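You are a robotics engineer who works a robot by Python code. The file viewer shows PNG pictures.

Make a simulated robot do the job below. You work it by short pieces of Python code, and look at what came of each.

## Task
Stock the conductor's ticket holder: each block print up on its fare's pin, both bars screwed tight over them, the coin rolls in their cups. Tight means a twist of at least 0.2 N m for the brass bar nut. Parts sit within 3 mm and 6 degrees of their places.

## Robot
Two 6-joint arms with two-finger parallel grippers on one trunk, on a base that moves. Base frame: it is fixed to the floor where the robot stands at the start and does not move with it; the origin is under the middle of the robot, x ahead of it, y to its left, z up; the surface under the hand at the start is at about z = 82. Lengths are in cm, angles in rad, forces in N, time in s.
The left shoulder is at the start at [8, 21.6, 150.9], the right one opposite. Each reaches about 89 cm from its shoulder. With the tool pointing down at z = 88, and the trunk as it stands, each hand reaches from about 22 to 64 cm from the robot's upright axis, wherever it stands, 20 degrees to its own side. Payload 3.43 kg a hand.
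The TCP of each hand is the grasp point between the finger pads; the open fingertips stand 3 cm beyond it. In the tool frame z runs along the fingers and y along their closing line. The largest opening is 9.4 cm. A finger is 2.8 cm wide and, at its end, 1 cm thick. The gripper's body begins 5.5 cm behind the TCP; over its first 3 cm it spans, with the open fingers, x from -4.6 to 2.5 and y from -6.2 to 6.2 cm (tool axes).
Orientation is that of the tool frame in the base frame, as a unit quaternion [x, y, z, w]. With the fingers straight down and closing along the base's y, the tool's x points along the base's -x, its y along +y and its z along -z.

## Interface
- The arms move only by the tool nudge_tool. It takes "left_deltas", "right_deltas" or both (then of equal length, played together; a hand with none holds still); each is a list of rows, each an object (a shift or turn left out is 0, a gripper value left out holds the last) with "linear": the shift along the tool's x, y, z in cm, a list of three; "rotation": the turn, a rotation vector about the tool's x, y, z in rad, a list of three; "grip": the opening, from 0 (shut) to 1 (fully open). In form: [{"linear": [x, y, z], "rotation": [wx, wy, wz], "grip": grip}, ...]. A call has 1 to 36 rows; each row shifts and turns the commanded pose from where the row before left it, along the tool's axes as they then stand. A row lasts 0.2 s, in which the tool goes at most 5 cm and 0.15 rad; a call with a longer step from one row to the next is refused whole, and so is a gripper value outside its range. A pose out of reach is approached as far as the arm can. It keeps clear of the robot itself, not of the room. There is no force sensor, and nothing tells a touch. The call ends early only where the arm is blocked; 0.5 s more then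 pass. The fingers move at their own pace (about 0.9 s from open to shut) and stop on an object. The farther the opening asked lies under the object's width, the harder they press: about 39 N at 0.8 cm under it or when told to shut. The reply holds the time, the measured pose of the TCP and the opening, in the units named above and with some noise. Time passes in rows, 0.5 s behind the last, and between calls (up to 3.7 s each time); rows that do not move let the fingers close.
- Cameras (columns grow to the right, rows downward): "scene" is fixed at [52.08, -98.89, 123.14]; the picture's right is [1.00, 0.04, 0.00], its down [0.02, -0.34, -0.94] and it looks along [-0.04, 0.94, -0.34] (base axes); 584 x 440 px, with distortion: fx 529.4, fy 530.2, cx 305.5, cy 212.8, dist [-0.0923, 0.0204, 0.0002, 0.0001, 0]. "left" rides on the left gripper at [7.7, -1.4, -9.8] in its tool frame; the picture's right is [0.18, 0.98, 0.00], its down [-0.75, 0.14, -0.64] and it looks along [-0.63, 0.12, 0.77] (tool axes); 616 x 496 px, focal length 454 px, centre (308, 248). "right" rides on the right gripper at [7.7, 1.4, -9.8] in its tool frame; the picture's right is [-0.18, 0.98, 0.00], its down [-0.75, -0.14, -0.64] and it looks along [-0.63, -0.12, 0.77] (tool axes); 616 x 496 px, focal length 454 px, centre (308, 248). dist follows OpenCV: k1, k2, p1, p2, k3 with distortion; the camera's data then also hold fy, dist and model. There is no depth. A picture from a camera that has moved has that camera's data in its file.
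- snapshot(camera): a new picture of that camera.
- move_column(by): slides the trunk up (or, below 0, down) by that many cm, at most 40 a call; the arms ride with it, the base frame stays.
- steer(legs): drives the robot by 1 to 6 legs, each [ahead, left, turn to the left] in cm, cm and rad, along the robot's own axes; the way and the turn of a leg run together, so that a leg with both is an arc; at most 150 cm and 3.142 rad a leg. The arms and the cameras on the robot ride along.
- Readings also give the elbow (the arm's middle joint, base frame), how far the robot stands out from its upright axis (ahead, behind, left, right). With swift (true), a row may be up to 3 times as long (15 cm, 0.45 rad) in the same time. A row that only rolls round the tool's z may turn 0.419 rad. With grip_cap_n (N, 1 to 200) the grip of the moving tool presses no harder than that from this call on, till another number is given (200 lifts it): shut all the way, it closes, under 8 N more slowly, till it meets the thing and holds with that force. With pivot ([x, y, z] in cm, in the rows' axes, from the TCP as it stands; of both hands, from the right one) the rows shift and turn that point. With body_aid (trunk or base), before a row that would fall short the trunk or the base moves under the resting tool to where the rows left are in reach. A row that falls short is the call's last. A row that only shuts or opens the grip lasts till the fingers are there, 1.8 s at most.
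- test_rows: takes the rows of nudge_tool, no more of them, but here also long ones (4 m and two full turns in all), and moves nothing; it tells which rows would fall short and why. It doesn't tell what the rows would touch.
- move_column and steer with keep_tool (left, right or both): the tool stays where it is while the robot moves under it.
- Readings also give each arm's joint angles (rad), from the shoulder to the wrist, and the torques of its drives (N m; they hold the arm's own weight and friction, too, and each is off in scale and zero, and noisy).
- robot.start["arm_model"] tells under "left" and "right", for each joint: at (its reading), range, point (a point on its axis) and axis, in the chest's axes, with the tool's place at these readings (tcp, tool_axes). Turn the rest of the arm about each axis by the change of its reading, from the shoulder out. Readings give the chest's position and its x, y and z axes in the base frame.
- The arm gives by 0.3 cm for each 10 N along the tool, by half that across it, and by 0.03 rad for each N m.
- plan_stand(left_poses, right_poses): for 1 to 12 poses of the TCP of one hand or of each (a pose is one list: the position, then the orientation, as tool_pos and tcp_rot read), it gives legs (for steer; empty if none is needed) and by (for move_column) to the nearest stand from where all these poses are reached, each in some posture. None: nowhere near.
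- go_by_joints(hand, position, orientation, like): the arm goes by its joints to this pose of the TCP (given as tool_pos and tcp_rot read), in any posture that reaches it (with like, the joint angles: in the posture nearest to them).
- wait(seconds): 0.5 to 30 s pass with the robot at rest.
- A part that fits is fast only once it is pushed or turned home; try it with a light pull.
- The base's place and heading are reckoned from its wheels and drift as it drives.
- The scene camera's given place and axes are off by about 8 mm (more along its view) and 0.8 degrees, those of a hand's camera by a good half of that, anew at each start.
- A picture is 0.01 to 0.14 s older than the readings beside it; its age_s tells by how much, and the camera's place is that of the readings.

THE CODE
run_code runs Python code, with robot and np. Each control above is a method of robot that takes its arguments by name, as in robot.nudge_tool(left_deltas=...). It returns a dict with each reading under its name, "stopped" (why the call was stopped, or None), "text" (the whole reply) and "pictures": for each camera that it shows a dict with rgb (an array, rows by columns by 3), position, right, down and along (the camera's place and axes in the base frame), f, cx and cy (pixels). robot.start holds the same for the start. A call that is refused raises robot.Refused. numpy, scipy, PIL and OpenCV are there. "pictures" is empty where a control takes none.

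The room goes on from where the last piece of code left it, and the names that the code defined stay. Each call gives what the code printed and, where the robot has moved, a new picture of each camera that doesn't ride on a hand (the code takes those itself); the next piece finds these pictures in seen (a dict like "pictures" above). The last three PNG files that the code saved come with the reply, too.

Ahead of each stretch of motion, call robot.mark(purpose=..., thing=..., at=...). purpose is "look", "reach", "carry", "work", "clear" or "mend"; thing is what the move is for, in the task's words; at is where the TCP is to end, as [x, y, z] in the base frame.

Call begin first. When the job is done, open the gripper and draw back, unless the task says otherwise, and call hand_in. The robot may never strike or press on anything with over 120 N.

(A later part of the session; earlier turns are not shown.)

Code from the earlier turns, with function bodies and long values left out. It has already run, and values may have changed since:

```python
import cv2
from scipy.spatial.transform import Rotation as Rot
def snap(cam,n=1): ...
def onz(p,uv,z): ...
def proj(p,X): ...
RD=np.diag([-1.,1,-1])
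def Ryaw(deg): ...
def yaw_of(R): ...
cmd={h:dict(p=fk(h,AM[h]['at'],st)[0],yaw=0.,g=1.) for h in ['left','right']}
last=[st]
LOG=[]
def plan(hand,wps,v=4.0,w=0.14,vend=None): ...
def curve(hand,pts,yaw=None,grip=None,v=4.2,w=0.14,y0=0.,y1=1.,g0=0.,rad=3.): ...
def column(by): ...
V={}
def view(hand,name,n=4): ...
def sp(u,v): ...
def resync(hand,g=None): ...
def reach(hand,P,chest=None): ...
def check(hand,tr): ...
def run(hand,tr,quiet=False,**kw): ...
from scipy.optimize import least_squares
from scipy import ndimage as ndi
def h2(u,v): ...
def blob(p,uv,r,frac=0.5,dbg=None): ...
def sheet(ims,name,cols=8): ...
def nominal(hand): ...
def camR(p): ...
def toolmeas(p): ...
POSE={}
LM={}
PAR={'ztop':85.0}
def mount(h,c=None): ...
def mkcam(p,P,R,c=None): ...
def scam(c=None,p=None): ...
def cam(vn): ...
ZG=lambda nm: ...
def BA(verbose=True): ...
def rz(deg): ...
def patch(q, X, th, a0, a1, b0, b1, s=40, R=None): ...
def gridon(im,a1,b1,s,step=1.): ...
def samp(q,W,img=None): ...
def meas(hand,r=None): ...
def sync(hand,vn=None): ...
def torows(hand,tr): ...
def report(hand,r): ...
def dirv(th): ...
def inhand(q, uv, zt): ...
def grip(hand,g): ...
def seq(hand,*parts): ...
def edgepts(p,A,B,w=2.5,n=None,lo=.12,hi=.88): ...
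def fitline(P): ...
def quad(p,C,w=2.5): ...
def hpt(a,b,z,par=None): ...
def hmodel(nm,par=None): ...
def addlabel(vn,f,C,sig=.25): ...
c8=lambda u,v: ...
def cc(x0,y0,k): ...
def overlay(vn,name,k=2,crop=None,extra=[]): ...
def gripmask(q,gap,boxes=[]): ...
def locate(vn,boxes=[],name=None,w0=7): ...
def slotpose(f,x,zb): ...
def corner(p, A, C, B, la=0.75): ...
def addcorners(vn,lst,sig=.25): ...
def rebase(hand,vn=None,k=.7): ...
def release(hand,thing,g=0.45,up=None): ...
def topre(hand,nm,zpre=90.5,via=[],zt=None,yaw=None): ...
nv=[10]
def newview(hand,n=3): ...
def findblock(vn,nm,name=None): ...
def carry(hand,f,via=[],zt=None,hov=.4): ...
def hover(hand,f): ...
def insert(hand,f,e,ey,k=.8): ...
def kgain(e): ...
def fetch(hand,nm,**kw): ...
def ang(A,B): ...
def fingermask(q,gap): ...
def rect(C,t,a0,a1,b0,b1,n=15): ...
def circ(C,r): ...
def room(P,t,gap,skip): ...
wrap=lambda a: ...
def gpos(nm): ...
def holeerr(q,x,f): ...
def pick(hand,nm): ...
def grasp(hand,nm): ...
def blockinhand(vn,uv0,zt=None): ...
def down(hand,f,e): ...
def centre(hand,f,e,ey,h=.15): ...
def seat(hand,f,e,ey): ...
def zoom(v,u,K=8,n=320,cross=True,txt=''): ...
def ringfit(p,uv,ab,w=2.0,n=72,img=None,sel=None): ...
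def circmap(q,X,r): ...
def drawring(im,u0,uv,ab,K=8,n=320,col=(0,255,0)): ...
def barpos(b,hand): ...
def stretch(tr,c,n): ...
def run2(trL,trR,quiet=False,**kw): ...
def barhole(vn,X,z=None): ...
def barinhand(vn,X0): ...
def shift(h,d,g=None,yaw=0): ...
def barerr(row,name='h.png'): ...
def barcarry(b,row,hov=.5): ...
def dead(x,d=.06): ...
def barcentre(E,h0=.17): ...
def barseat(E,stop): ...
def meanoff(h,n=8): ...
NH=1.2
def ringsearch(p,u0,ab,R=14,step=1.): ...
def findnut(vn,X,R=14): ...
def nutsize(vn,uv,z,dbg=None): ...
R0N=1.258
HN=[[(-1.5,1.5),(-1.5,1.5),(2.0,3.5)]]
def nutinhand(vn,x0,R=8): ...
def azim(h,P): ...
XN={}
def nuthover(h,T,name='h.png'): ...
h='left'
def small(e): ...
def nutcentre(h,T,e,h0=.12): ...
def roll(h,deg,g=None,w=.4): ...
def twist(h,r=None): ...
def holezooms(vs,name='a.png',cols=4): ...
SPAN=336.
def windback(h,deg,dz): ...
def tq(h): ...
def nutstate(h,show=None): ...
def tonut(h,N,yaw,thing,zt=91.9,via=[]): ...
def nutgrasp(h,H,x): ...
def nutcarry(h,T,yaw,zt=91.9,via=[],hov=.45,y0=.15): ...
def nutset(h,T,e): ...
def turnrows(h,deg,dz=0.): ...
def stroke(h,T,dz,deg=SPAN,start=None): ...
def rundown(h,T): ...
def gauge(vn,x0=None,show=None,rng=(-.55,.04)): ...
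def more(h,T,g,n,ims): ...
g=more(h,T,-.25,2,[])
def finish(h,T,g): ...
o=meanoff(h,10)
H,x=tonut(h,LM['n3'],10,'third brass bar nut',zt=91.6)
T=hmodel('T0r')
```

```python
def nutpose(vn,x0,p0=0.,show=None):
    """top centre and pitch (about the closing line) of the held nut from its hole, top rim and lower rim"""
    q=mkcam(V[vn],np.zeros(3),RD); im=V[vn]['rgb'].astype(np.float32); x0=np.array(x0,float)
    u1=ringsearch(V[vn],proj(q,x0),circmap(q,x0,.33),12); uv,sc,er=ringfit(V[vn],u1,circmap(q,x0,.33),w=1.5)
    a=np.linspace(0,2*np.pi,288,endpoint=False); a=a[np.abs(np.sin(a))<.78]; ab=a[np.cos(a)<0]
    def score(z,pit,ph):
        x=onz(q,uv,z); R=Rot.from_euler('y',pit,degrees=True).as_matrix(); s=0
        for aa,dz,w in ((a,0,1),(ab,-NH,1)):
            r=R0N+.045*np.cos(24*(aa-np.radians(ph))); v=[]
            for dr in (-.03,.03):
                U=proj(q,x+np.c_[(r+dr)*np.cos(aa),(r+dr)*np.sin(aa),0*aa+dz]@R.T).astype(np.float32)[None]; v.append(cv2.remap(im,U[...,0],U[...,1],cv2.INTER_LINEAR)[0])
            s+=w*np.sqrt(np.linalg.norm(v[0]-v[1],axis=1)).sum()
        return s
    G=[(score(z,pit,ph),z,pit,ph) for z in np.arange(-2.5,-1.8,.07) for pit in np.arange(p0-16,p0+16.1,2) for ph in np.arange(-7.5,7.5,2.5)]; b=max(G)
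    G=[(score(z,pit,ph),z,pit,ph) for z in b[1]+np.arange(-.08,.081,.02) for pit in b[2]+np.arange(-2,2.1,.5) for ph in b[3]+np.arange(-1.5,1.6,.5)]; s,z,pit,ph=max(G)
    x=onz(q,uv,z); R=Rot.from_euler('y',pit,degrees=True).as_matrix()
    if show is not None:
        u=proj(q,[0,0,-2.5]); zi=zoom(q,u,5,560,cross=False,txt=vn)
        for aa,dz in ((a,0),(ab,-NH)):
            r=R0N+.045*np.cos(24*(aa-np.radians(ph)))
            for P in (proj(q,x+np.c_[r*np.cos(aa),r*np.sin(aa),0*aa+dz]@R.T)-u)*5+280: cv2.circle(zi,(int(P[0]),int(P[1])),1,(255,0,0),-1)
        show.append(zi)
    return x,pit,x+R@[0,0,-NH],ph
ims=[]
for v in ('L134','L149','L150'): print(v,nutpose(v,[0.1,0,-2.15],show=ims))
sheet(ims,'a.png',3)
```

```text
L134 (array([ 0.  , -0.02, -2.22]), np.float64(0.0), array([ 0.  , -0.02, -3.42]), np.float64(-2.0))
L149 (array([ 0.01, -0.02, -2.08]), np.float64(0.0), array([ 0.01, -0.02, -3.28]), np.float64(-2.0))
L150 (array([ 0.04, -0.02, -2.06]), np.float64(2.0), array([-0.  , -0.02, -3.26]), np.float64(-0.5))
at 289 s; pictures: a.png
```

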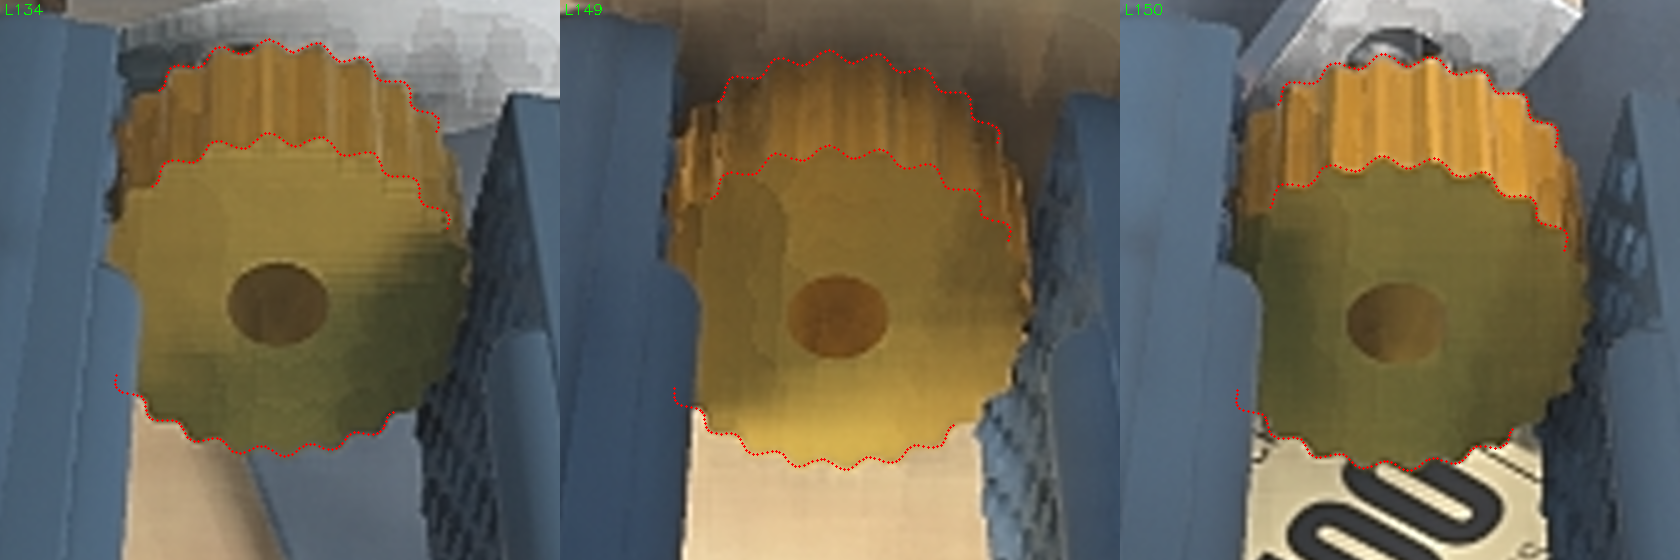

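```python
_nutinhand=nutinhand; PIT={'left':0.}
def nutinhand(vn,x0,R=8):
    ims=[]; x,pit,xb,ph=nutpose(vn,[x0[0],x0[1],float(np.clip(x0[2],-2.35,-2.0))],show=ims); PIT[V[vn]['hand']]=pit
    q0=mkcam(V[vn],np.zeros(3),RD); d=nutsize(vn,proj(q0,x),x[2]); d['pitch']=pit
    if abs(wrap((d['ph']-ph)*24)/24)>1.5: d['ph']=ph
    d['med']=min(d['med'],.015); return x,d,ims[0]
def nuthover(h,T,name='h.png'):
    vn=newview(h); q=locate(vn,HN); x,d,a=nutinhand(vn,XN[h]); XN[h]=x
    Rw=q['R']@RD; e=q['P']+Rw@(x+Rot.from_euler('y',d['pitch'],degrees=True).apply([0,0,-NH]))-T
    print('  nut in hand',x,'pitch',d['pitch'],'| nut bottom - stud tip',e); overlay(vn,name,2); return e
XN[h]=np.array([.04,-.02,-2.06]); e=nuthover(h,T)
robot.mark(purpose='mend',thing='brass bar nut, onto its stud',at=[T[0],T[1],89.75])
c=cmd[h]['p']; run(h,plan(h,[(c+[0,0,.3],None,None,.4),(c+[0,0,.3]-small(e),None,None,.5)]),quiet=True); e=nuthover(h,T)
robot.mark(purpose='carry',thing='brass bar nut, onto its stud',at=[T[0],T[1],89.75])
e=nutset(h,T,e); ims=[]; print(gauge('L%d'%nv[0],show=ims)); sheet(ims,'a.png',1)
```

```text
L151 edge pts 123 {'30': 30, '80': 19, '20': 22, '25': 52} med err 0.06 out 2 shift [-0.08 -0.04  0.03] [ 0.02  0.07 -0.03]
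  nut in hand [ 0.04 -0.02 -2.06] pitch 2.0 | nut bottom - stud tip [-0.37  0.28  0.04]
L152 edge pts 103 {'30': 25, '80': 16, '20': 22, '25': 40} med err 0.05 out 2 shift [-0.1  -0.05 -0.01] [ 0.    0.01 -0.02]
  nut in hand [ 0.06 -0.01 -2.08] pitch 2.0 | nut bottom - stud tip [-0.1   0.17  0.21]
L153 edge pts 94 {'30': 25, '80': 13, '20': 18, '25': 38} med err 0.05 out 0 shift [-0.06 -0.05 -0.01] [ 0.03 -0.02  0.03]
  nut in hand [ 0.07 -0.   -2.1 ] pitch 2.0 | nut bottom - stud tip [-0.04  0.02 -0.01]
L154 edge pts 86 {'30': 22, '80': 11, '20': 16, '25': 37} med err 0.04 out 0 shift [-0.01 -0.02  0.02] [-0.    0.02 -0.01]
  nut in hand [ 0.08  0.   -2.12] pitch 2.0 | nut bottom - stud tip [-0.01  0.06 -0.37]
  roll torque -0.03 lag deg 0.0 elbow 6.12 gap 2.44 q7 2.93 t 291.4
L155 edge pts 68 {'30': 17, '80': 5, '20': 5, '25': 41} med err 0.05 out 0 shift [-0.13 -0.1  -0.01] [-0.02  0.04 -0.04]
  nut in hand [ 0.01 -0.01 -2.1 ] pitch 0.0 | nut bottom - stud tip [ 0.01 -0.01 -0.73]
  roll torque 0.02 lag deg 0.03 elbow 5.46 gap 2.4 q7 2.929 t 292.3
(-0.455, 2.2, array([ 0.01, -0.01, -2.1 ]))
at 292 s; pictures: scene, h.png, a.png
```

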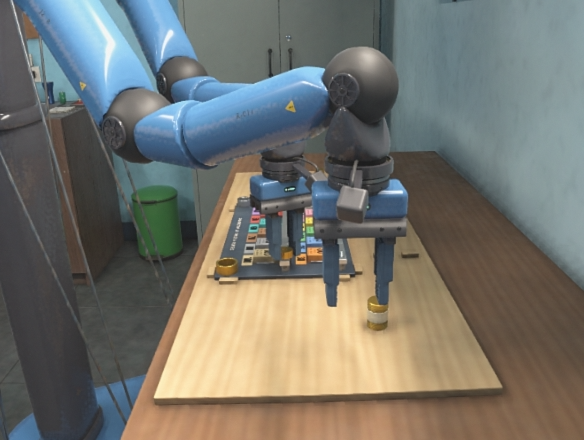

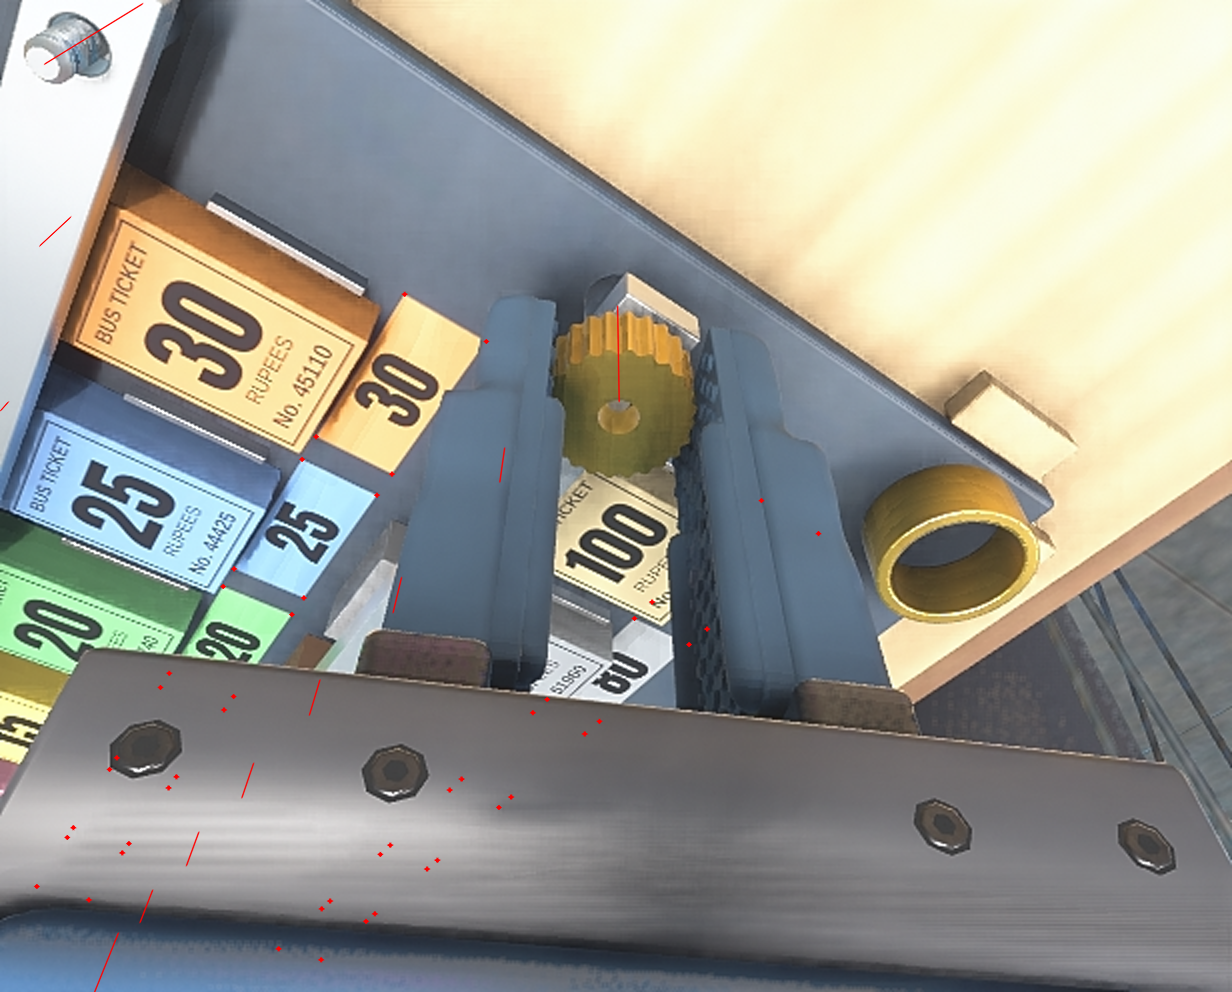

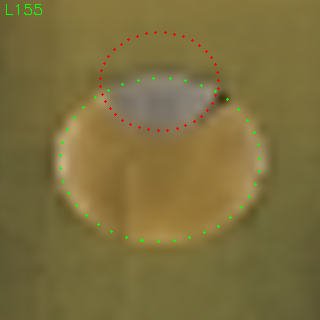

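```python
def rundown(h,T,pre=-.05):
    robot.mark(purpose='work',thing='brass bar nut, screw it down',at=(cmd[h]['p']-[0,0,.4]).tolist()); ims=[]
    run(h,turnrows(h,SPAN,pre),quiet=True); twist(h); g=nutstate(h,ims)[0]
    if g<-.40 or g>-.25: sheet(ims,'a.png',1); raise RuntimeError('check the thread')
    stroke(h,T,0.); g2=nutstate(h,ims)[0]
    if g2-g<.04: sheet(ims,'a.png',4); raise RuntimeError('no advance')
    return more(h,T,g2,2,ims)
g=rundown(h,T,-.03)
```

```text
roll torque -0.09 lag deg -0.2 elbow 5.15 gap 2.4 q7 -2.936 t 295.8
L156 edge pts 134 {'100': 14, '25': 46, '20': 33, '30': 41} med err 0.03 out 1 shift [-0.01 -0.07 -0.06] [ 0.03 -0.02 -0.01]
  gauge -0.335 phase in hand 3.6 hand yaw 142.73 world phase 11.3 x [ 0.01 -0.02 -2.1 ]
  roll torque -0.08 lag deg 0.07 elbow 6.44 gap 2.48 q7 -2.932 t 304.0
L157 edge pts 138 {'100': 17, '25': 48, '20': 32, '30': 41} med err 0.04 out 3 shift [-0.04 -0.14 -0.01] [ 0.03 -0.03  0.03]
  gauge -0.25 phase in hand -2.6 hand yaw 143.0 world phase 5.4 x [-0.08 -0.02 -1.99]
  roll torque -0.06 lag deg -0.15 elbow 6.93 gap 2.43 q7 -2.936 t 311.8
L158 edge pts 133 {'100': 13, '25': 47, '20': 32, '30': 41} med err 0.04 out 2 shift [-0.04 -0.14 -0.02] [ 0.06 -0.05  0.08]
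  gauge -0.175 phase in hand 5.4 hand yaw 142.85 world phase 13.3 x [-0.11 -0.02 -2.01]
  roll torque -0.05 lag deg 0.07 elbow 6.66 gap 2.42 q7 -2.932 t 319.9
L159 edge pts 136 {'100': 15, '25': 48, '20': 32, '30': 41} med err 0.04 out 2 shift [-0.01 -0.13 -0.01] [ 0.02 -0.03  0.15]
  gauge -0.055 phase in hand 0.8 hand yaw 143.15 world phase 8.9 x [-0.06 -0.02 -2.15]
at 320 s; pictures: scene, a.png
```

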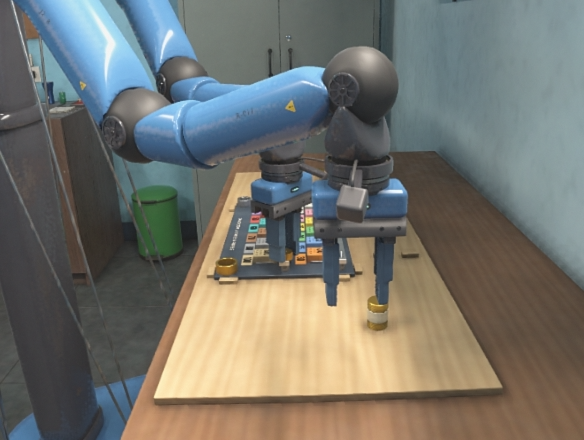

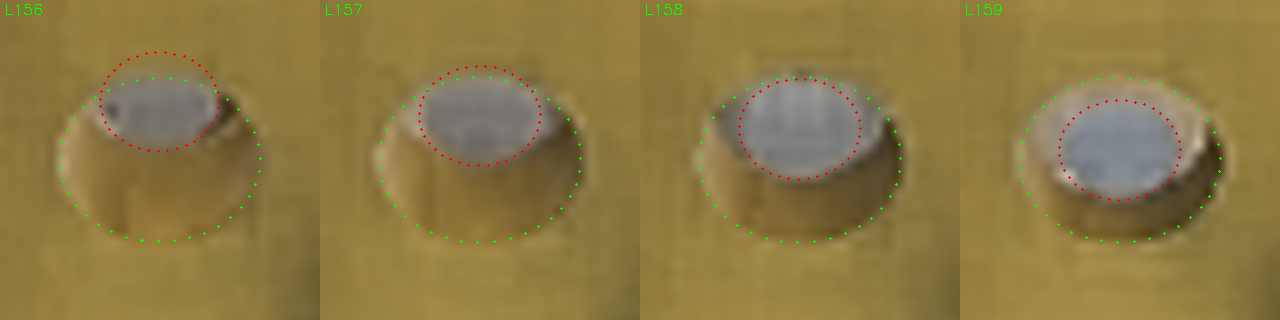

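```python
def finish(h,T,need=112):
    start=min(cmd[h]['yaw']+need+110,azim(h,T)+168)
    stroke(h,T,-.05+float(np.clip(XN[h][2]+2.15,-.08,.08)),deg=need,start=start); ims=[]; dz,ph,y=nutstate(h,ims); w0=ph+y; peak=abs(tq(h))
    while peak<.33 and cmd[h]['yaw']-10>azim(h,T)-170:
        run(h,roll(h,-9,w=.08),quiet=True); twist(h); dz,ph,y=nutstate(h); m=(w0-(ph+y)+2)%15-2; w0=ph+y; peak=max(peak,abs(tq(h))); print('   nut turned',round(m,1),'peak',peak)
    sheet(ims,'a.png',1); return peak,dz
print(finish(h,T))
```

```text
roll torque -0.24 lag deg 0.16 elbow 6.62 gap 2.42 q7 -1.011 t 325.0
L160 edge pts 72 {'100': 43, '30': 29} med err 0.06 out 2 shift [ 0.1  -0.08  0.04] [-0.01  0.01  0.19]
  gauge -0.08 phase in hand -1.5 hand yaw -106.74 world phase 11.8 x [-0.13  0.01 -1.92]
  roll torque -0.19 lag deg 0.36 elbow 6.29 gap 2.41 q7 -1.164 t 326.1
L161 edge pts 85 {'100': 42, '80': 15, '30': 28} med err 0.07 out 2 shift [ 0.04 -0.07  0.04] [ 0.02 -0.    0.09]
  gauge -0.045 phase in hand -3.5 hand yaw -115.61 world phase 0.9 x [ 0.04 -0.01 -2.19]
   nut turned 10.9 peak 0.24
  roll torque -0.27 lag deg 0.71 elbow 8.32 gap 2.41 q7 -1.316 t 326.8
L162 edge pts 85 {'100': 43, '80': 16, '30': 26} med err 0.06 out 0 shift [ 0.04 -0.08  0.01] [0.02 0.03 0.1 ]
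  gauge -0.04 phase in hand -3.3 hand yaw -124.31 world phase 7.4 x [ 0.04 -0.01 -2.19]
   nut turned 8.5 peak 0.27
  roll torque -0.34 lag deg 0.4 elbow 7.47 gap 2.41 q7 -1.478 t 327.6
L163 edge pts 85 {'100': 43, '80': 17, '30': 25} med err 0.04 out 0 shift [ 0.06 -0.13  0.03] [-0.02  0.01  0.1 ]
  gauge -0.035 phase in hand -2.5 hand yaw -133.57 world phase 13.9 x [ 0.03 -0.01 -2.19]
   nut turned 8.5 peak 0.34
(0.34, -0.035)
at 328 s; pictures: scene, a.png
```

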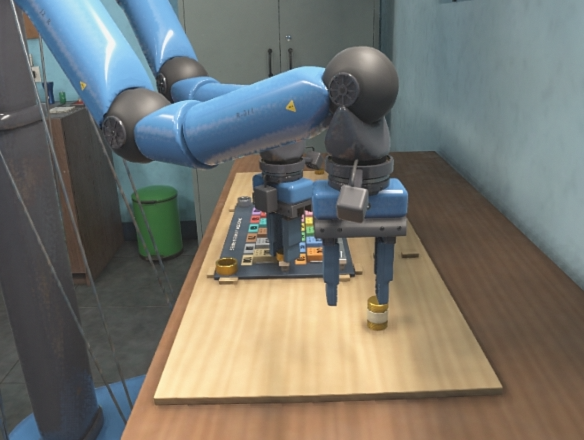

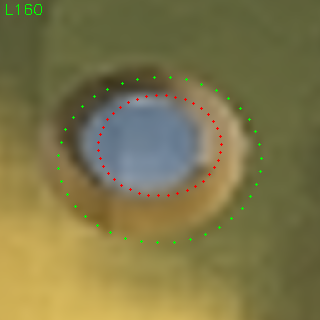

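```python
w0=13.9
for i in range(2):
    run(h,roll(h,-12,w=.08),quiet=True); twist(h); dz,ph,y=nutstate(h); print('   nut turned',round((w0-(ph+y)+1.5)%15-1.5,1)); w0=ph+y
    if abs(tq(h))>=.38: break
```

```text
roll torque -0.51 lag deg 1.03 elbow 7.82 gap 2.42 q7 -1.677 t 328.4
L164 edge pts 90 {'100': 43, '80': 19, '30': 28} med err 0.04 out 0 shift [ 0.04 -0.06  0.01] [0.01 0.   0.1 ]
  gauge -0.035 phase in hand -0.9 hand yaw -144.96 world phase 4.1 x [ 0.03 -0.01 -2.19]
   nut turned 9.8
at 328 s; pictures: scene
```

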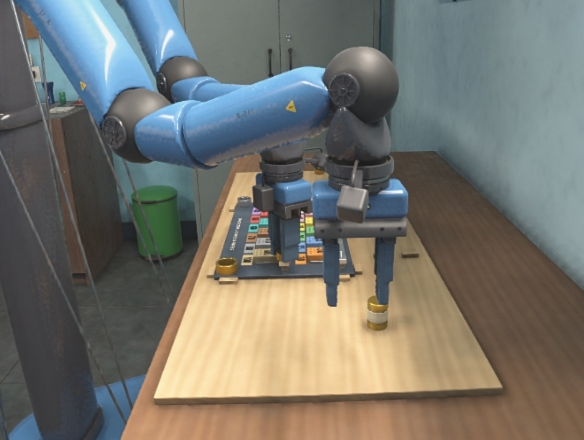

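```python
H,x=tonut(h,LM['n2'],-10,'fourth brass bar nut',zt=92.0,via=[[48,10,92]])
assert np.linalg.norm(H-LM['n2'])<.5
nutgrasp(h,H,x)
```

```text
left t 334.9 stop None cmd [49.52 40.37 88.8 ] -10.0 err [-0.02  0.27 -0.17] rot [-0.06  0.09  0.04] gap 4.0 chest 139.02
   q [0.431, 0.291, 0.0, 1.515, 0.002, -1.808, -0.606] tq [-0.26, 13.82, 0.11, 6.24, -0.11, 0.02, 0.04]
L165 nut [49.47 40.34 84.33] moved [-0.05 -0.03  0.  ] in hand [ 0.01 -0.28 -4.33] scale 1.029 0.06
open [ 0.18 -0.01 -2.27] {'r0': np.float64(1.2703), 'dx': np.float64(-0.012), 'dy': np.float64(-0.005), 'amp': np.float64(0.04), 'ph': np.float64(-6.1), 'med': 0.015, 'pitch': np.float64(-0.5)}
held [ 0.01 -0.02 -2.31] {'r0': np.float64(1.2672), 'dx': np.float64(-0.007), 'dy': np.float64(0.003), 'amp': np.float64(0.044), 'ph': np.float64(-3.2), 'med': 0.015, 'pitch': np.float64(0.0)} 2.37
at 337 s; pictures: scene, p.png, g.png
```

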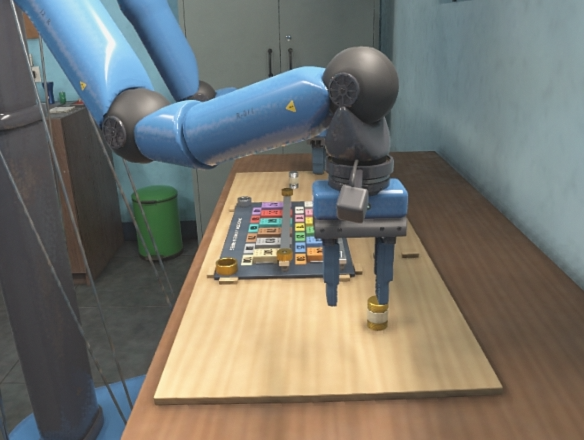

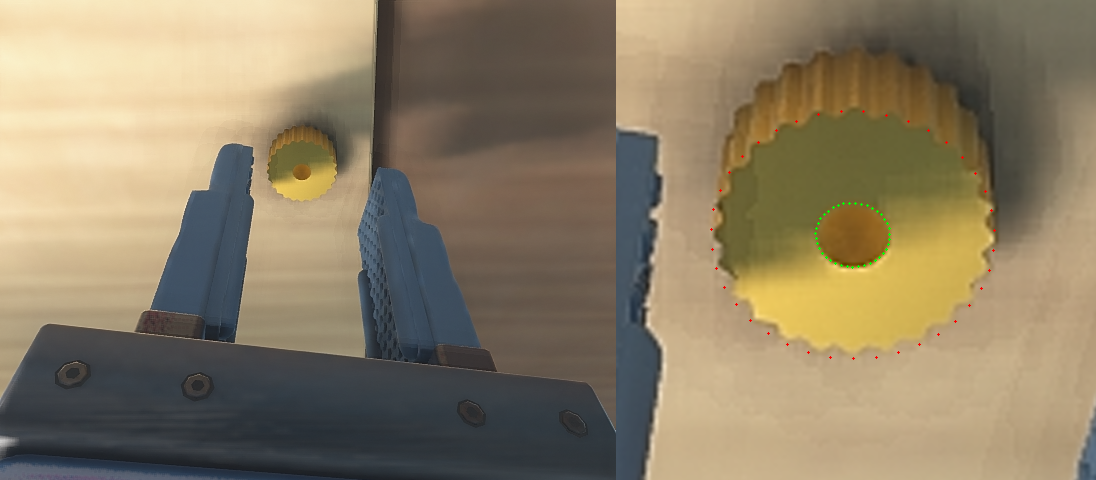

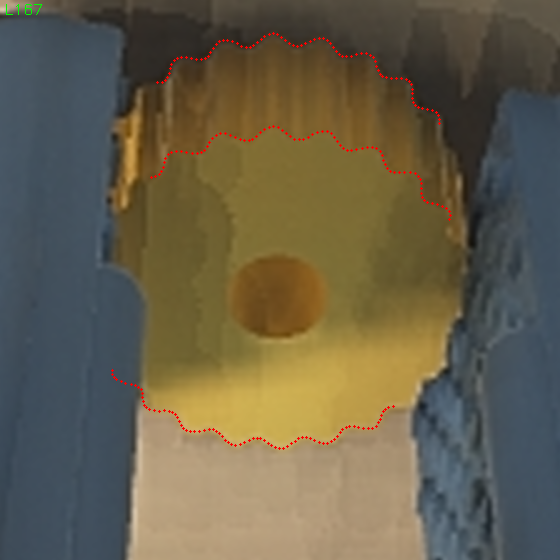

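```python
T=hmodel('T1r'); yaw=azim(h,T)+168; P=T+[0,0,.6+NH+5]-rz(yaw)@XN[h]; c=cmd[h]['p']
robot.mark(purpose='carry',thing='brass bar nut, onto its stud',at=(P-[0,0,6.3]).tolist())
tr=curve(h,[[c[0],c[1],92.2],[52,12,93],P],yaw=yaw,y0=.06,y1=.97,rad=2.5); print(check(h,tr))
run(h,tr)
column(-5)
e=nuthover(h,T)
```

```text
(np.float64(66.29277294726451), np.float64(1.9544170968629777))
left t 341.5 stop None cmd [ 54.13 -20.53  96.29] 125.64 err [-0.03 -0.05  0.05] rot [-0.17 -0.04  0.14] gap 2.37 chest 139.02
   q [-0.74, 0.885, 0.0, 0.738, 0.002, -1.62, 2.936] tq [0.42, 22.76, 0.2, 6.67, 0.09, -0.02, -0.06]
left t 342.7 stop None cmd [ 54.13 -20.53  91.29] 125.64 err [ 0.04 -0.1   0.27] rot [-0.19 -0.07  0.03] gap 2.37 chest 134.08
   q [-0.74, 0.89, 0.0, 0.73, 0.002, -1.616, 2.932] tq [0.11, 22.52, 0.21, 6.3, -0.01, 0.19, -0.03]
right t 342.7 stop None cmd [ 55. -47.  91.] 93.7 err [ 0.27 -0.01  0.02] rot [-0.2  -0.15  0.28] gap 4.53 chest 134.08
   q [0.492, 0.555, 0.0, 1.332, -0.003, -1.883, -2.133] tq [1.68, 19.66, 1.19, 6.14, -0.13, 0.07, 0.03]
L168 edge pts 41 {'100': 8, '25': 24, '30': 9} med err 0.05 out 2 shift [ 0.01 -0.07 -0.01] [-0.01 -0.01  0.02]
  nut in hand [ 0.03 -0.01 -2.34] pitch -0.5 | nut bottom - stud tip [ 0.02 -0.09  0.78]
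at 343 s; pictures: scene, h.png
```

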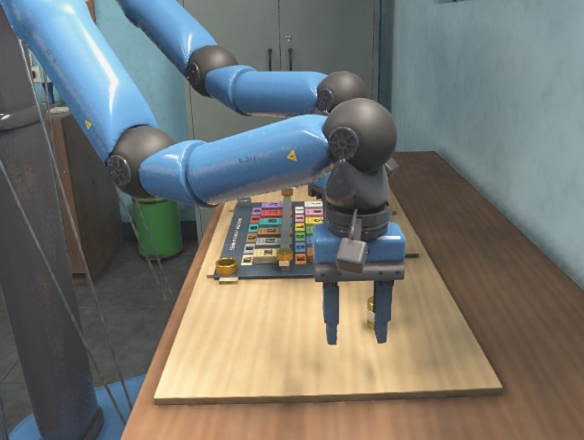

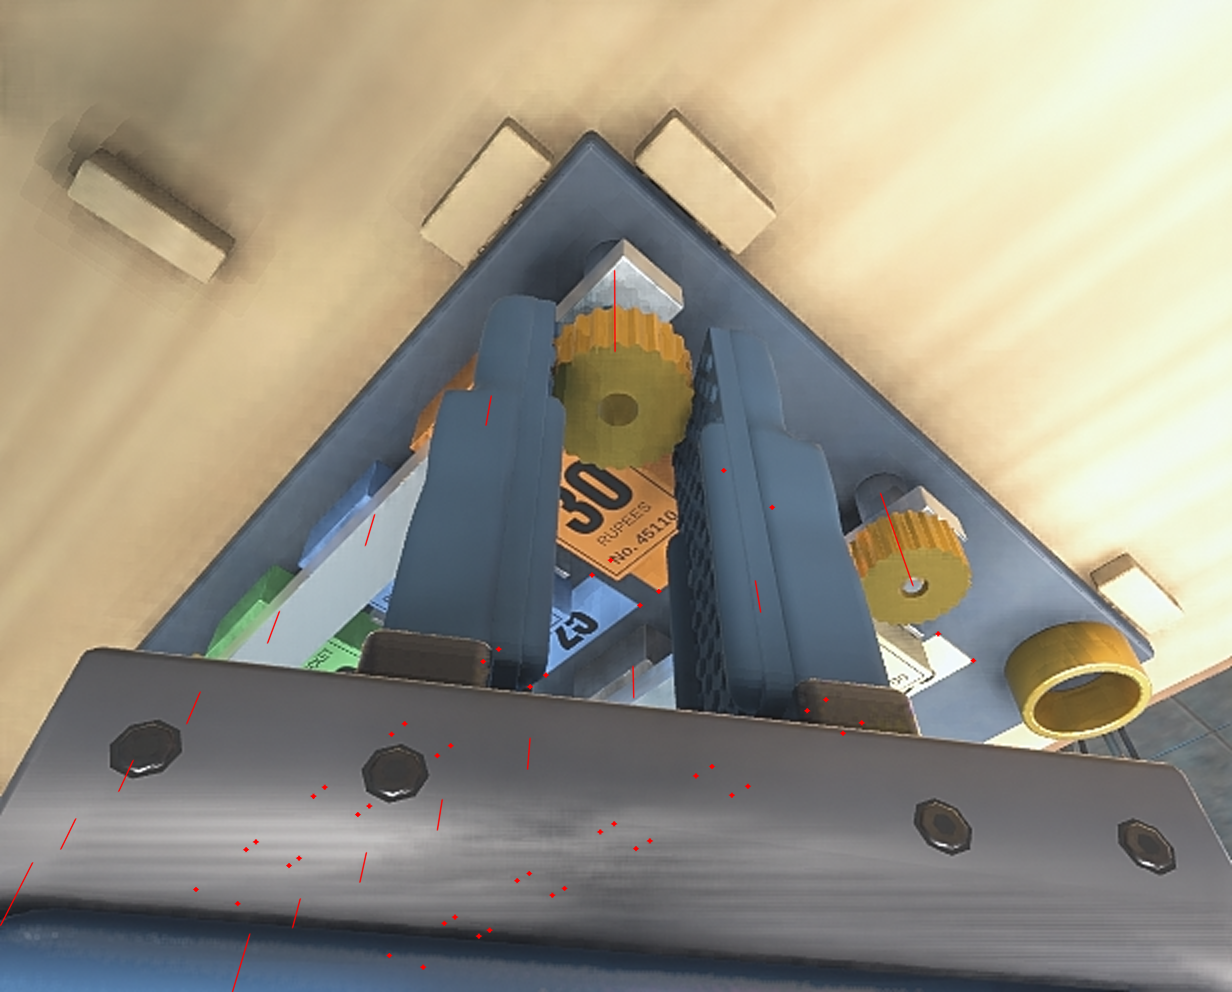

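```python
ZB=PAR['zpl']-.8
def hab(X): d=np.atleast_2d(X)[:,:2]-[PAR['hx'],PAR['hy']]; return d@rz(PAR['hth'])[:2,:2]
def plateedge(vn,q,A,B,w,m):
    p=V[vn]; img=p['rgb'].astype(np.float32); out=[]; cen=proj(q,hpt(0,0,ZB)) if (hpt(0,0,ZB)-q['position'])@q['along']>1 else None
    for t in np.linspace(0,1,60)[:-1]:
        X=A+(B-A)*t; X2=X+(B-A)/np.linalg.norm(B-A)*.1
        if (X-q['position'])@q['along']<5: continue
        u,u2=proj(q,[X,X2]); 
        if not(12<u[0]<604 and 12<u[1]<480) or m[int(u[1]),int(u[0])]: continue
        d=(u2-u)/np.linalg.norm(u2-u); nr=np.array([-d[1],d[0]]); ins=proj(q,X+(hpt(0,0,ZB)-X)*.02)-u; nr*=np.sign(nr@ins)
        s=np.arange(-w-1,w+1.01,.125); G=(u+s[:,None]*nr).astype(np.float32)[None]; v=cv2.remap(img,G[...,0],G[...,1],cv2.INTER_CUBIC)[0]
        g=-ndi.gaussian_filter1d(v[:,0],4,order=1); k=8+g[8:-8].argmax(); e=u+s[k]*nr; co=img[int(round(e[1]-3*nr[1])),int(round(e[0]-3*nr[0]))]; ci=img[int(round(e[1]+3*nr[1])),int(round(e[0]+3*nr[0]))]
        if co[0]-ci[0]>40 and co[0]>co[2]+15 and ci[2]>ci[0]-12: out.append((e,nr))
    return out
for v,side in [('L150','r'),('L155','r'),('R84','r'),('R100','r'),('L134','f'),('L137','f'),('L168','r'),('L168','f')]:
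    q=cam(v); m=gripmask(q,2.5,HN); A,B=(hpt(-11,-18.5,ZB),hpt(10.5,-18.5,ZB)) if side=='r' else (hpt(11,-18,ZB),hpt(11,18,ZB))
    E=plateedge(v,q,A,B,9,m)
    if len(E)>3: c=hab(onz(q,[e for e,n in E],ZB))[:,1 if side=='r' else 0]; print(v,side,len(E),np.round(np.percentile(c,[20,50,80]),3).tolist())
```

```text
L150 r 44 [-18.47, -18.466, -18.462]
L155 r 47 [-18.469, -18.467, -18.464]
R84 r 9 [-18.541, -18.496, -18.493]
L134 f 13 [11.29, 11.334, 11.342]
L137 f 14 [11.292, 11.325, 11.334]
L168 r 57 [-18.543, -18.475, -18.465]
L168 f 24 [11.38, 11.408, 11.415]
at 343 s; pictures: none, as the robot has not moved
```

```python
_locate=locate
PE=[(hpt(-11,-18.467,ZB),hpt(10.8,-18.467,ZB)),(hpt(11.335,-18,ZB),hpt(11.335,18,ZB))]
def locate(vn,boxes=[],name=None,w0=7):
    q=_locate(vn,boxes,name,w0); p=V[vn]; ab=hab(q['position'])[0]
    if not(ab[0]>11.5 and ab[1]<-18.6): return q
    P,R,_=toolmeas(p); mk=lambda d:mkcam(p,P+d[:3],Rot.from_rotvec(d[3:]).as_matrix()@R); m=gripmask(q,p['rd'][p['hand']+'_finger_gap'],boxes)
    O=[(e,A,B) for A,B in PE for e,n in plateedge(vn,q,A,B,5,m)]
    Lp=np.array([hmodel('L25_0'),hmodel('L25_3'),hmodel('L30_1'),hmodel('L100_0')]); U0=proj(q,Lp)
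    def res(d):
        c=mk(d); r=[]
        for i,(A,B) in enumerate(PE):
            U=np.array([o[0] for o in O if o[1] is A]); r.append((hab(onz(c,U,ZB))[:,1-i]-hab(A)[0,1-i])/.025)
        return np.r_[np.concatenate(r),(proj(c,Lp)-U0).ravel()/.25,d/([.1]*3+[.002]*3)]
    s=least_squares(res,POSE.get(vn,np.zeros(6)),loss='cauchy'); POSE[vn]=s.x; print('   with plate edges',len(O),s.x[:3],s.x[3:]*57.3); return mk(s.x)
e=nuthover(h,T)
e=nutset(h,T,e); ims=[]; print(gauge('L%d'%nv[0],show=ims)); sheet(ims,'a.png',1)
```

```text
L169 edge pts 41 {'100': 8, '25': 24, '30': 9} med err 0.06 out 2 shift [ 0.01 -0.07 -0.01] [-0.01 -0.01  0.02]
   with plate edges 85 [-0.06 -0.03 -0.09] [-0.01 -0.02  0.16]
  nut in hand [ 0.03 -0.01 -2.34] pitch -0.5 | nut bottom - stud tip [-0.05 -0.04  0.71]
L170 edge pts 32 {'100': 6, '25': 18, '30': 8} med err 0.06 out 2 shift [ 0.01 -0.11 -0.  ] [-0.01 -0.02  0.04]
   with plate edges 78 [-0.03 -0.1  -0.03] [-0.01 -0.03  0.12]
  nut in hand [ 0.02 -0.01 -2.33] pitch 0.0 | nut bottom - stud tip [-0.04 -0.08  0.01]
L171 edge pts 19 {'30': 8, '25': 11} med err 0.03 out 1 shift [ 0.02 -0.05 -0.06] [-0.02 -0.01  0.01]
   with plate edges 71 [ 0.01 -0.08 -0.04] [-0.03 -0.04  0.1 ]
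  nut in hand [ 0.01 -0.02 -2.31] pitch 0.0 | nut bottom - stud tip [ 0.   -0.03 -0.4 ]
  roll torque -0.05 lag deg 0.09 elbow 6.51 gap 2.37 q7 2.932 t 344.3
L172 edge pts 15 {'30': 8, '25': 7} med err 0.04 out 0 shift [ 0.02 -0.02 -0.03] [-0.01 -0.01  0.  ]
   with plate edges 72 [-0.   -0.02 -0.03] [-0.   -0.03  0.08]
  nut in hand [ 0.01 -0.02 -2.31] pitch 0.0 | nut bottom - stud tip [-0.02 -0.01 -0.73]
  roll torque 0.03 lag deg 0.09 elbow 5.94 gap 2.37 q7 2.932 t 345.2
(-0.45, -3.3, array([ 0.01, -0.02, -2.31]))
at 345 s; pictures: scene, h.png, a.png
```

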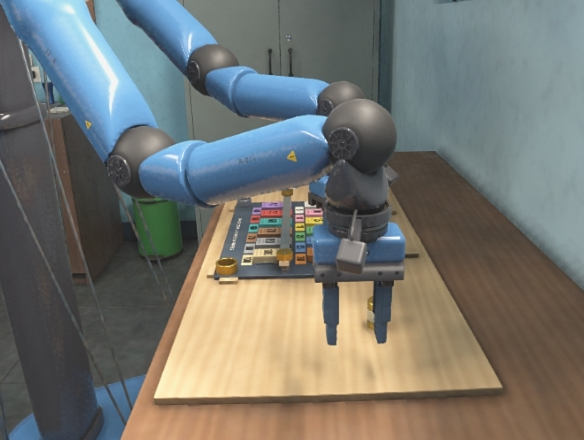

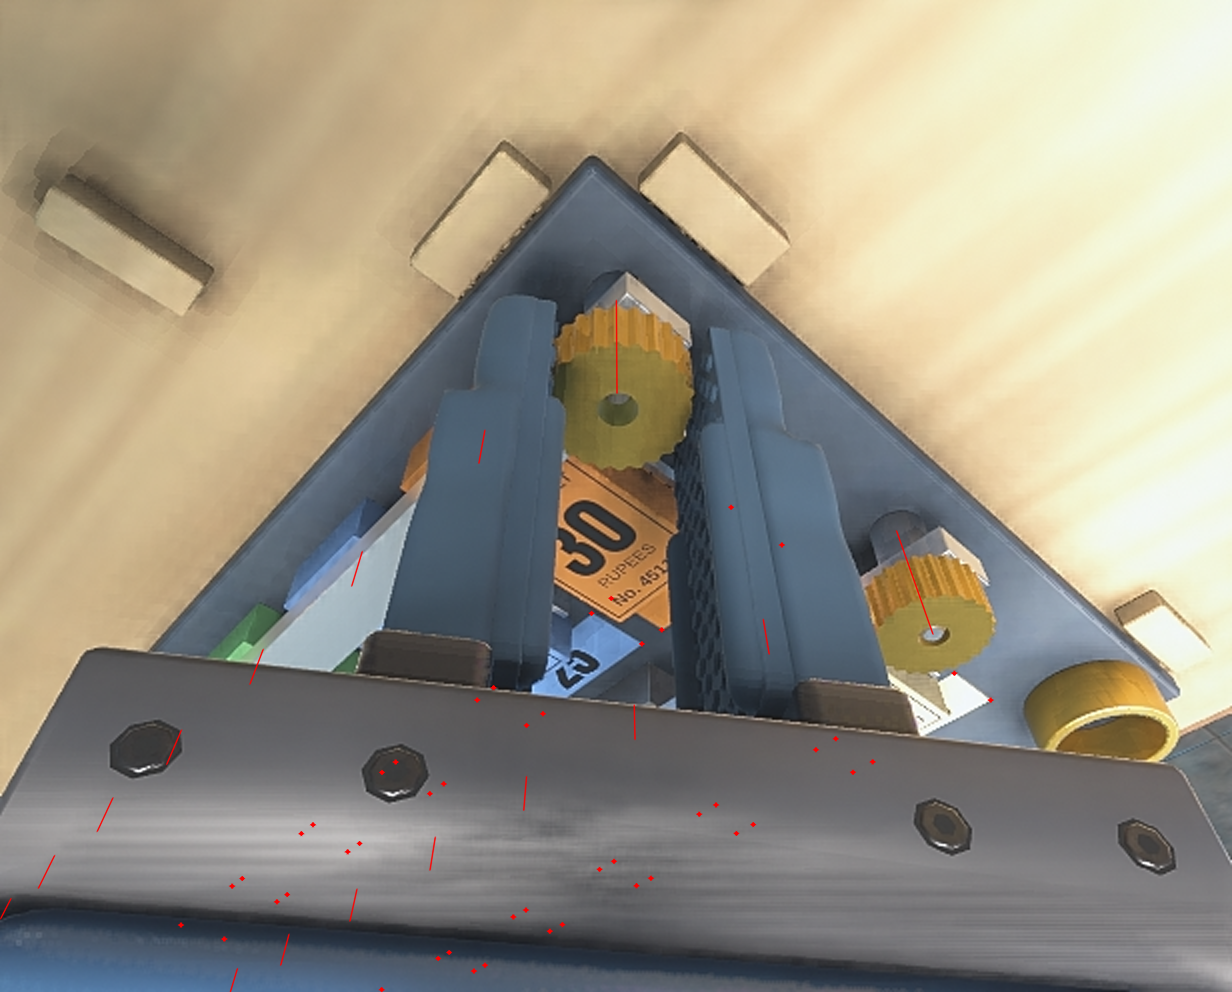

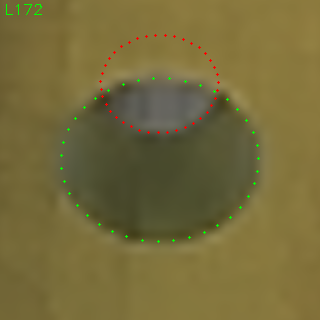

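```python
robot.mark(purpose='work',thing='brass bar nut',at=[float(v) for v in cmd[h]['p']])
g=rundown(h,T,-.06); print(g)
```

```text
  roll torque -0.03 lag deg -0.35 elbow 5.82 gap 2.37 q7 -2.937 t 348.8
L173 edge pts 26 {'30': 26} med err 0.05 out 0 shift [-0.01 -0.09 -0.01] [-0.01 -0.    0.02]
   with plate edges 27 [-0.03 -0.04 -0.07] [-0.01  0.07  0.18]
  gauge -0.34 phase in hand -3.3 hand yaw 149.51 world phase 11.2 x [ 0.01 -0.02 -2.31]
  roll torque -0.06 lag deg -0.45 elbow 6.6 gap 2.48 q7 -2.939 t 356.5
L174 edge pts 26 {'30': 26} med err 0.06 out 0 shift [ 0.03 -0.05 -0.04] [-0.   -0.01  0.02]
   with plate edges 29 [ 0.01  0.02 -0.1 ] [0.01 0.07 0.26]
  gauge -0.26 phase in hand 6.1 hand yaw 149.49 world phase 5.6 x [-0.07 -0.02 -2.38]
  roll torque -0.05 lag deg -0.08 elbow 6.95 gap 2.47 q7 -2.934 t 364.3
L175 edge pts 26 {'30': 26} med err 0.05 out 0 shift [ 0.03 -0.08 -0.04] [-0.01 -0.01  0.02]
   with plate edges 30 [ 0.03 -0.05 -0.06] [-0.02  0.05  0.14]
  gauge -0.16 phase in hand -0.4 hand yaw 149.71 world phase 14.3 x [-0.05 -0.02 -2.29]
  roll torque -0.02 lag deg -0.14 elbow 6.72 gap 2.38 q7 -2.934 t 372.4
L176 edge pts 26 {'30': 26} med err 0.07 out 0 shift [ 0.01 -0.12 -0.03] [-0.   -0.01  0.02]
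   with plate edges 28 [-0.   -0.02 -0.15] [-0.01  0.29  0.35]
  gauge -0.065 phase in hand -6.6 hand yaw 149.88 world phase 8.3 x [ 0.13 -0.02 -2.12]
-0.065
at 372 s; pictures: scene, a.png
```

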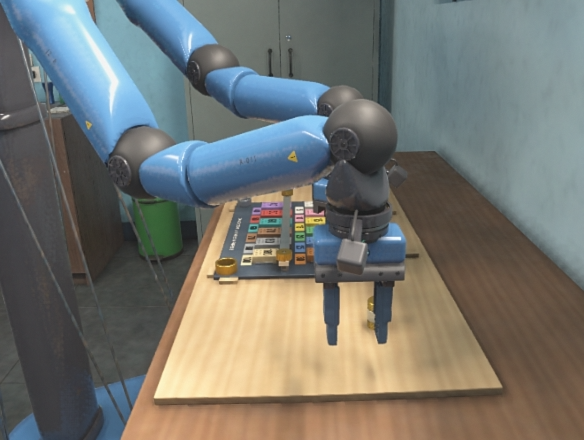

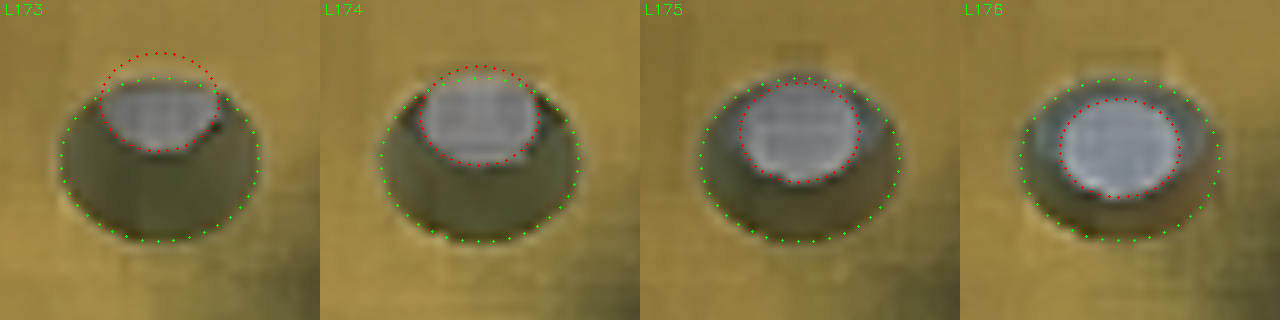

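```python
robot.mark(purpose='work',thing='brass bar nut, tighten it',at=[float(v) for v in cmd[h]['p']])
print(finish(h,T,need=125))
```

```text
roll torque -0.33 lag deg 0.31 elbow 6.59 gap 2.47 q7 -1.005 t 378.0
L177 edge pts 26 {'30': 26} med err 0.07 out 1 shift [ 0.14 -0.09 -0.01] [ 0.   -0.01  0.04]
  gauge -0.035 phase in hand -0.6 hand yaw -99.96 world phase 4.4 x [-0.1  -0.01 -2.27]
(0.33, -0.035)
at 378 s; pictures: scene, a.png
```

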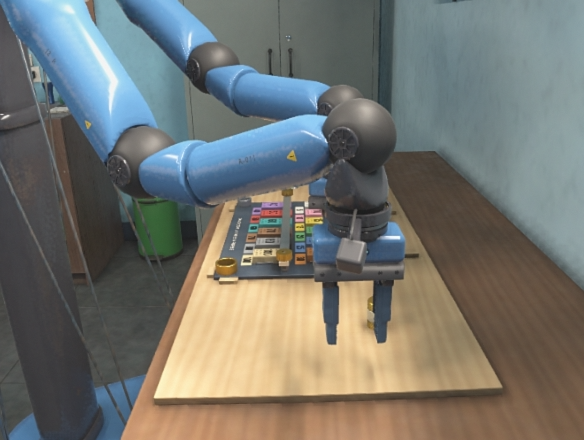

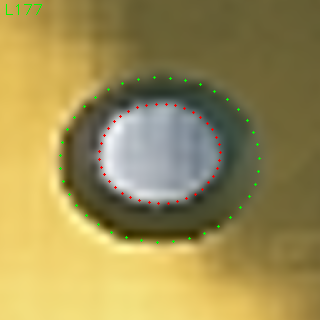

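```python
run(h,roll(h,-12,w=.08),quiet=True); twist(h); nutstate(h)
print([ (snap(h,1) is not None) for _ in range(1)])
print(last[0]['left_joint torques'])
```

```text
roll torque -0.14 lag deg 0.05 elbow 6.01 gap 2.44 q7 -1.22 t 379.1
L178 edge pts 43 {'30': 43} med err 0.06 out 3 shift [ 0.09 -0.09  0.01] [ 0.   -0.    0.06]
  gauge -0.03 phase in hand -3.6 hand yaw -112.22 world phase 4.2 x [ 0.02 -0.02 -2.29]
[True]
[0.59, 23.21, 0.18, 6.01, 0.01, 0.18, -0.14]
at 379 s; pictures: scene
```

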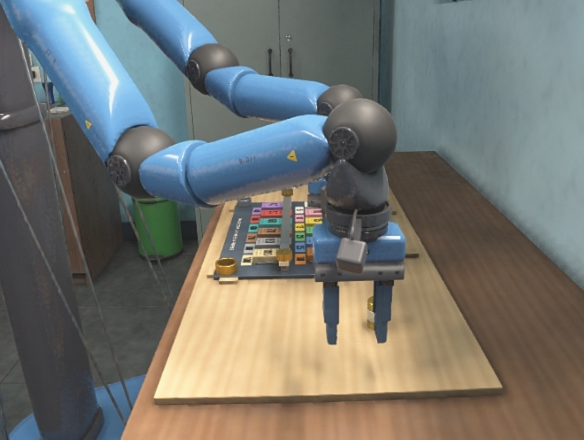

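```python
run(h,roll(h,-5,w=.08),quiet=True); twist(h); nutstate(h)
print(last[0]['left_joint torques'])
```

```text
roll torque -0.13 lag deg 0.46 elbow 6.76 gap 2.4 q7 -1.3 t 379.7
L179 edge pts 58 {'30': 43, '25': 15} med err 0.1 out 0 shift [ 0.06 -0.04 -0.04] [ 0.02 -0.01  0.2 ]
  gauge -0.035 phase in hand 1.0 hand yaw -116.69 world phase 4.3 x [ 0.04 -0.01 -2.29]
[1.26, 22.9, 0.15, 6.76, -0.25, -0.04, -0.13]
at 380 s; pictures: scene
```

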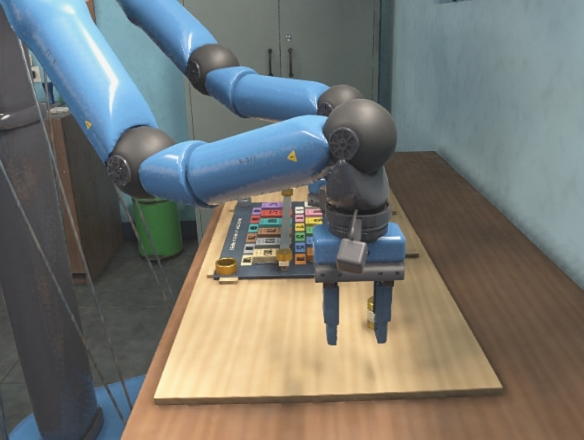

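```python
for hh,c,r in LOG:
    if c['g']==0 and r['t']>170 and abs(r[hh+'_joint torques'][6])>.09:
        print(hh, r['t'], np.round(c['p'],2), round(c['yaw'],1), 'tq',r[hh+'_joint torques'][6],'gap',r[hh+'_finger_gap'],'lag',round(wrap(yaw_of(meas(hh,r)[1])-c['yaw']),2),'elb',r[hh+'_joint torques'][3])
print(last[0]['text'])
```

```text
left 223.3 [42.84 12.42 89.35] -131.9 tq -0.42 gap 2.48 lag 0.55 elb 6.84
left 223.9 [42.84 12.42 89.35] -137.9 tq -0.27 gap 2.52 lag 0.61 elb 6.77
left 224.6 [42.84 12.42 89.35] -143.9 tq -0.2 gap 2.44 lag 0.27 elb 6.72
left 225.5 [42.84 12.42 89.35] -149.9 tq -0.12 gap 2.4 lag 0.02 elb 7.17
left 243.6 [52.06 13.12 89.61] -179.0 tq -0.11 gap 2.4 lag -0.4 elb 5.41
left 274.7 [52.06 13.12 89.26] -59.0 tq -0.15 gap 2.47 lag 0.31 elb 5.77
left 275.9 [52.06 13.12 89.26] -69.0 tq -0.1 gap 2.46 lag 0.32 elb 6.33
left 276.7 [52.06 13.12 89.26] -79.0 tq -0.33 gap 2.4 lag 0.51 elb 6.17
left 277.4 [52.06 13.12 89.26] -89.0 tq -0.47 gap 2.46 lag 0.92 elb 5.3
left 278.1 [52.06 13.12 89.26] -99.0 tq -0.29 gap 2.47 lag 0.51 elb 5.8
left 325.0 [ 44.94 -21.    89.52] -107.1 tq -0.24 gap 2.42 lag 0.16 elb 6.62
left 326.1 [ 44.94 -21.    89.52] -116.1 tq -0.19 gap 2.41 lag 0.36 elb 6.29
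left 326.8 [ 44.94 -21.    89.52] -125.1 tq -0.27 gap 2.41 lag 0.71 elb 8.32
left 327.6 [ 44.94 -21.    89.52] -134.1 tq -0.34 gap 2.41 lag 0.4 elb 7.47
left 328.4 [ 44.94 -21.    89.52] -146.1 tq -0.51 gap 2.42 lag 1.03 elb 7.82
left 378.0 [ 54.17 -20.48  89.42] -100.4 tq -0.33 gap 2.47 lag 0.31 elb 6.59
left 379.1 [ 54.17 -20.48  89.42] -112.4 tq -0.14 gap 2.44 lag 0.05 elb 6.01
left 379.7 [ 54.17 -20.48  89.42] -117.4 tq -0.13 gap 2.4 lag 0.46 elb 6.76
t: 379.7
left_tool_pos: [54.11, -20.4, 89.55]
left_tcp_rot: [0.852, 0.523, -0.001, 0.0]
left_finger_gap: 2.4
left_joint angles: [-0.74, 0.899, 0.0, 0.651, 0.0, -1.55, -1.3]
left_joint torques: [1.26, 22.9, 0.15, 6.76, -0.25, -0.04, -0.13]
left_elbow: [30.79, 0.97, 114.06]
right_tool_pos: [55.2, -46.94, 91.01]
right_tcp_rot: [0.731, -0.683, 0.001, 0.001]
right_finger_gap: 4.53
right_joint angles: [0.492, 0.553, 0.0, 1.333, -0.002, -1.885, -2.131]
right_joint torques: [1.86, 20.39, 1.2, 6.73, -0.24, -0.01, 0.05]
right_elbow: [27.92, -32.01, 105.23]
left joints allow a turn about the tool's z of: [1.571, -4.189]
trunk travel left (down, up): [-67.2, 16.7]
robot x, y, heading: [-0.28, -0.2, -0.0]
stands out: [60.4, 33.2, 31.4, 57.4]
chest position: [0.04, -0.12, 134.17]
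chest axes: [[1.0, -0.0001, -0.0005], [0.0001, 1.0, 0.0004], [0.0005, -0.0004, 1.0]]
at 380 s; pictures: none, as the robot has not moved
```

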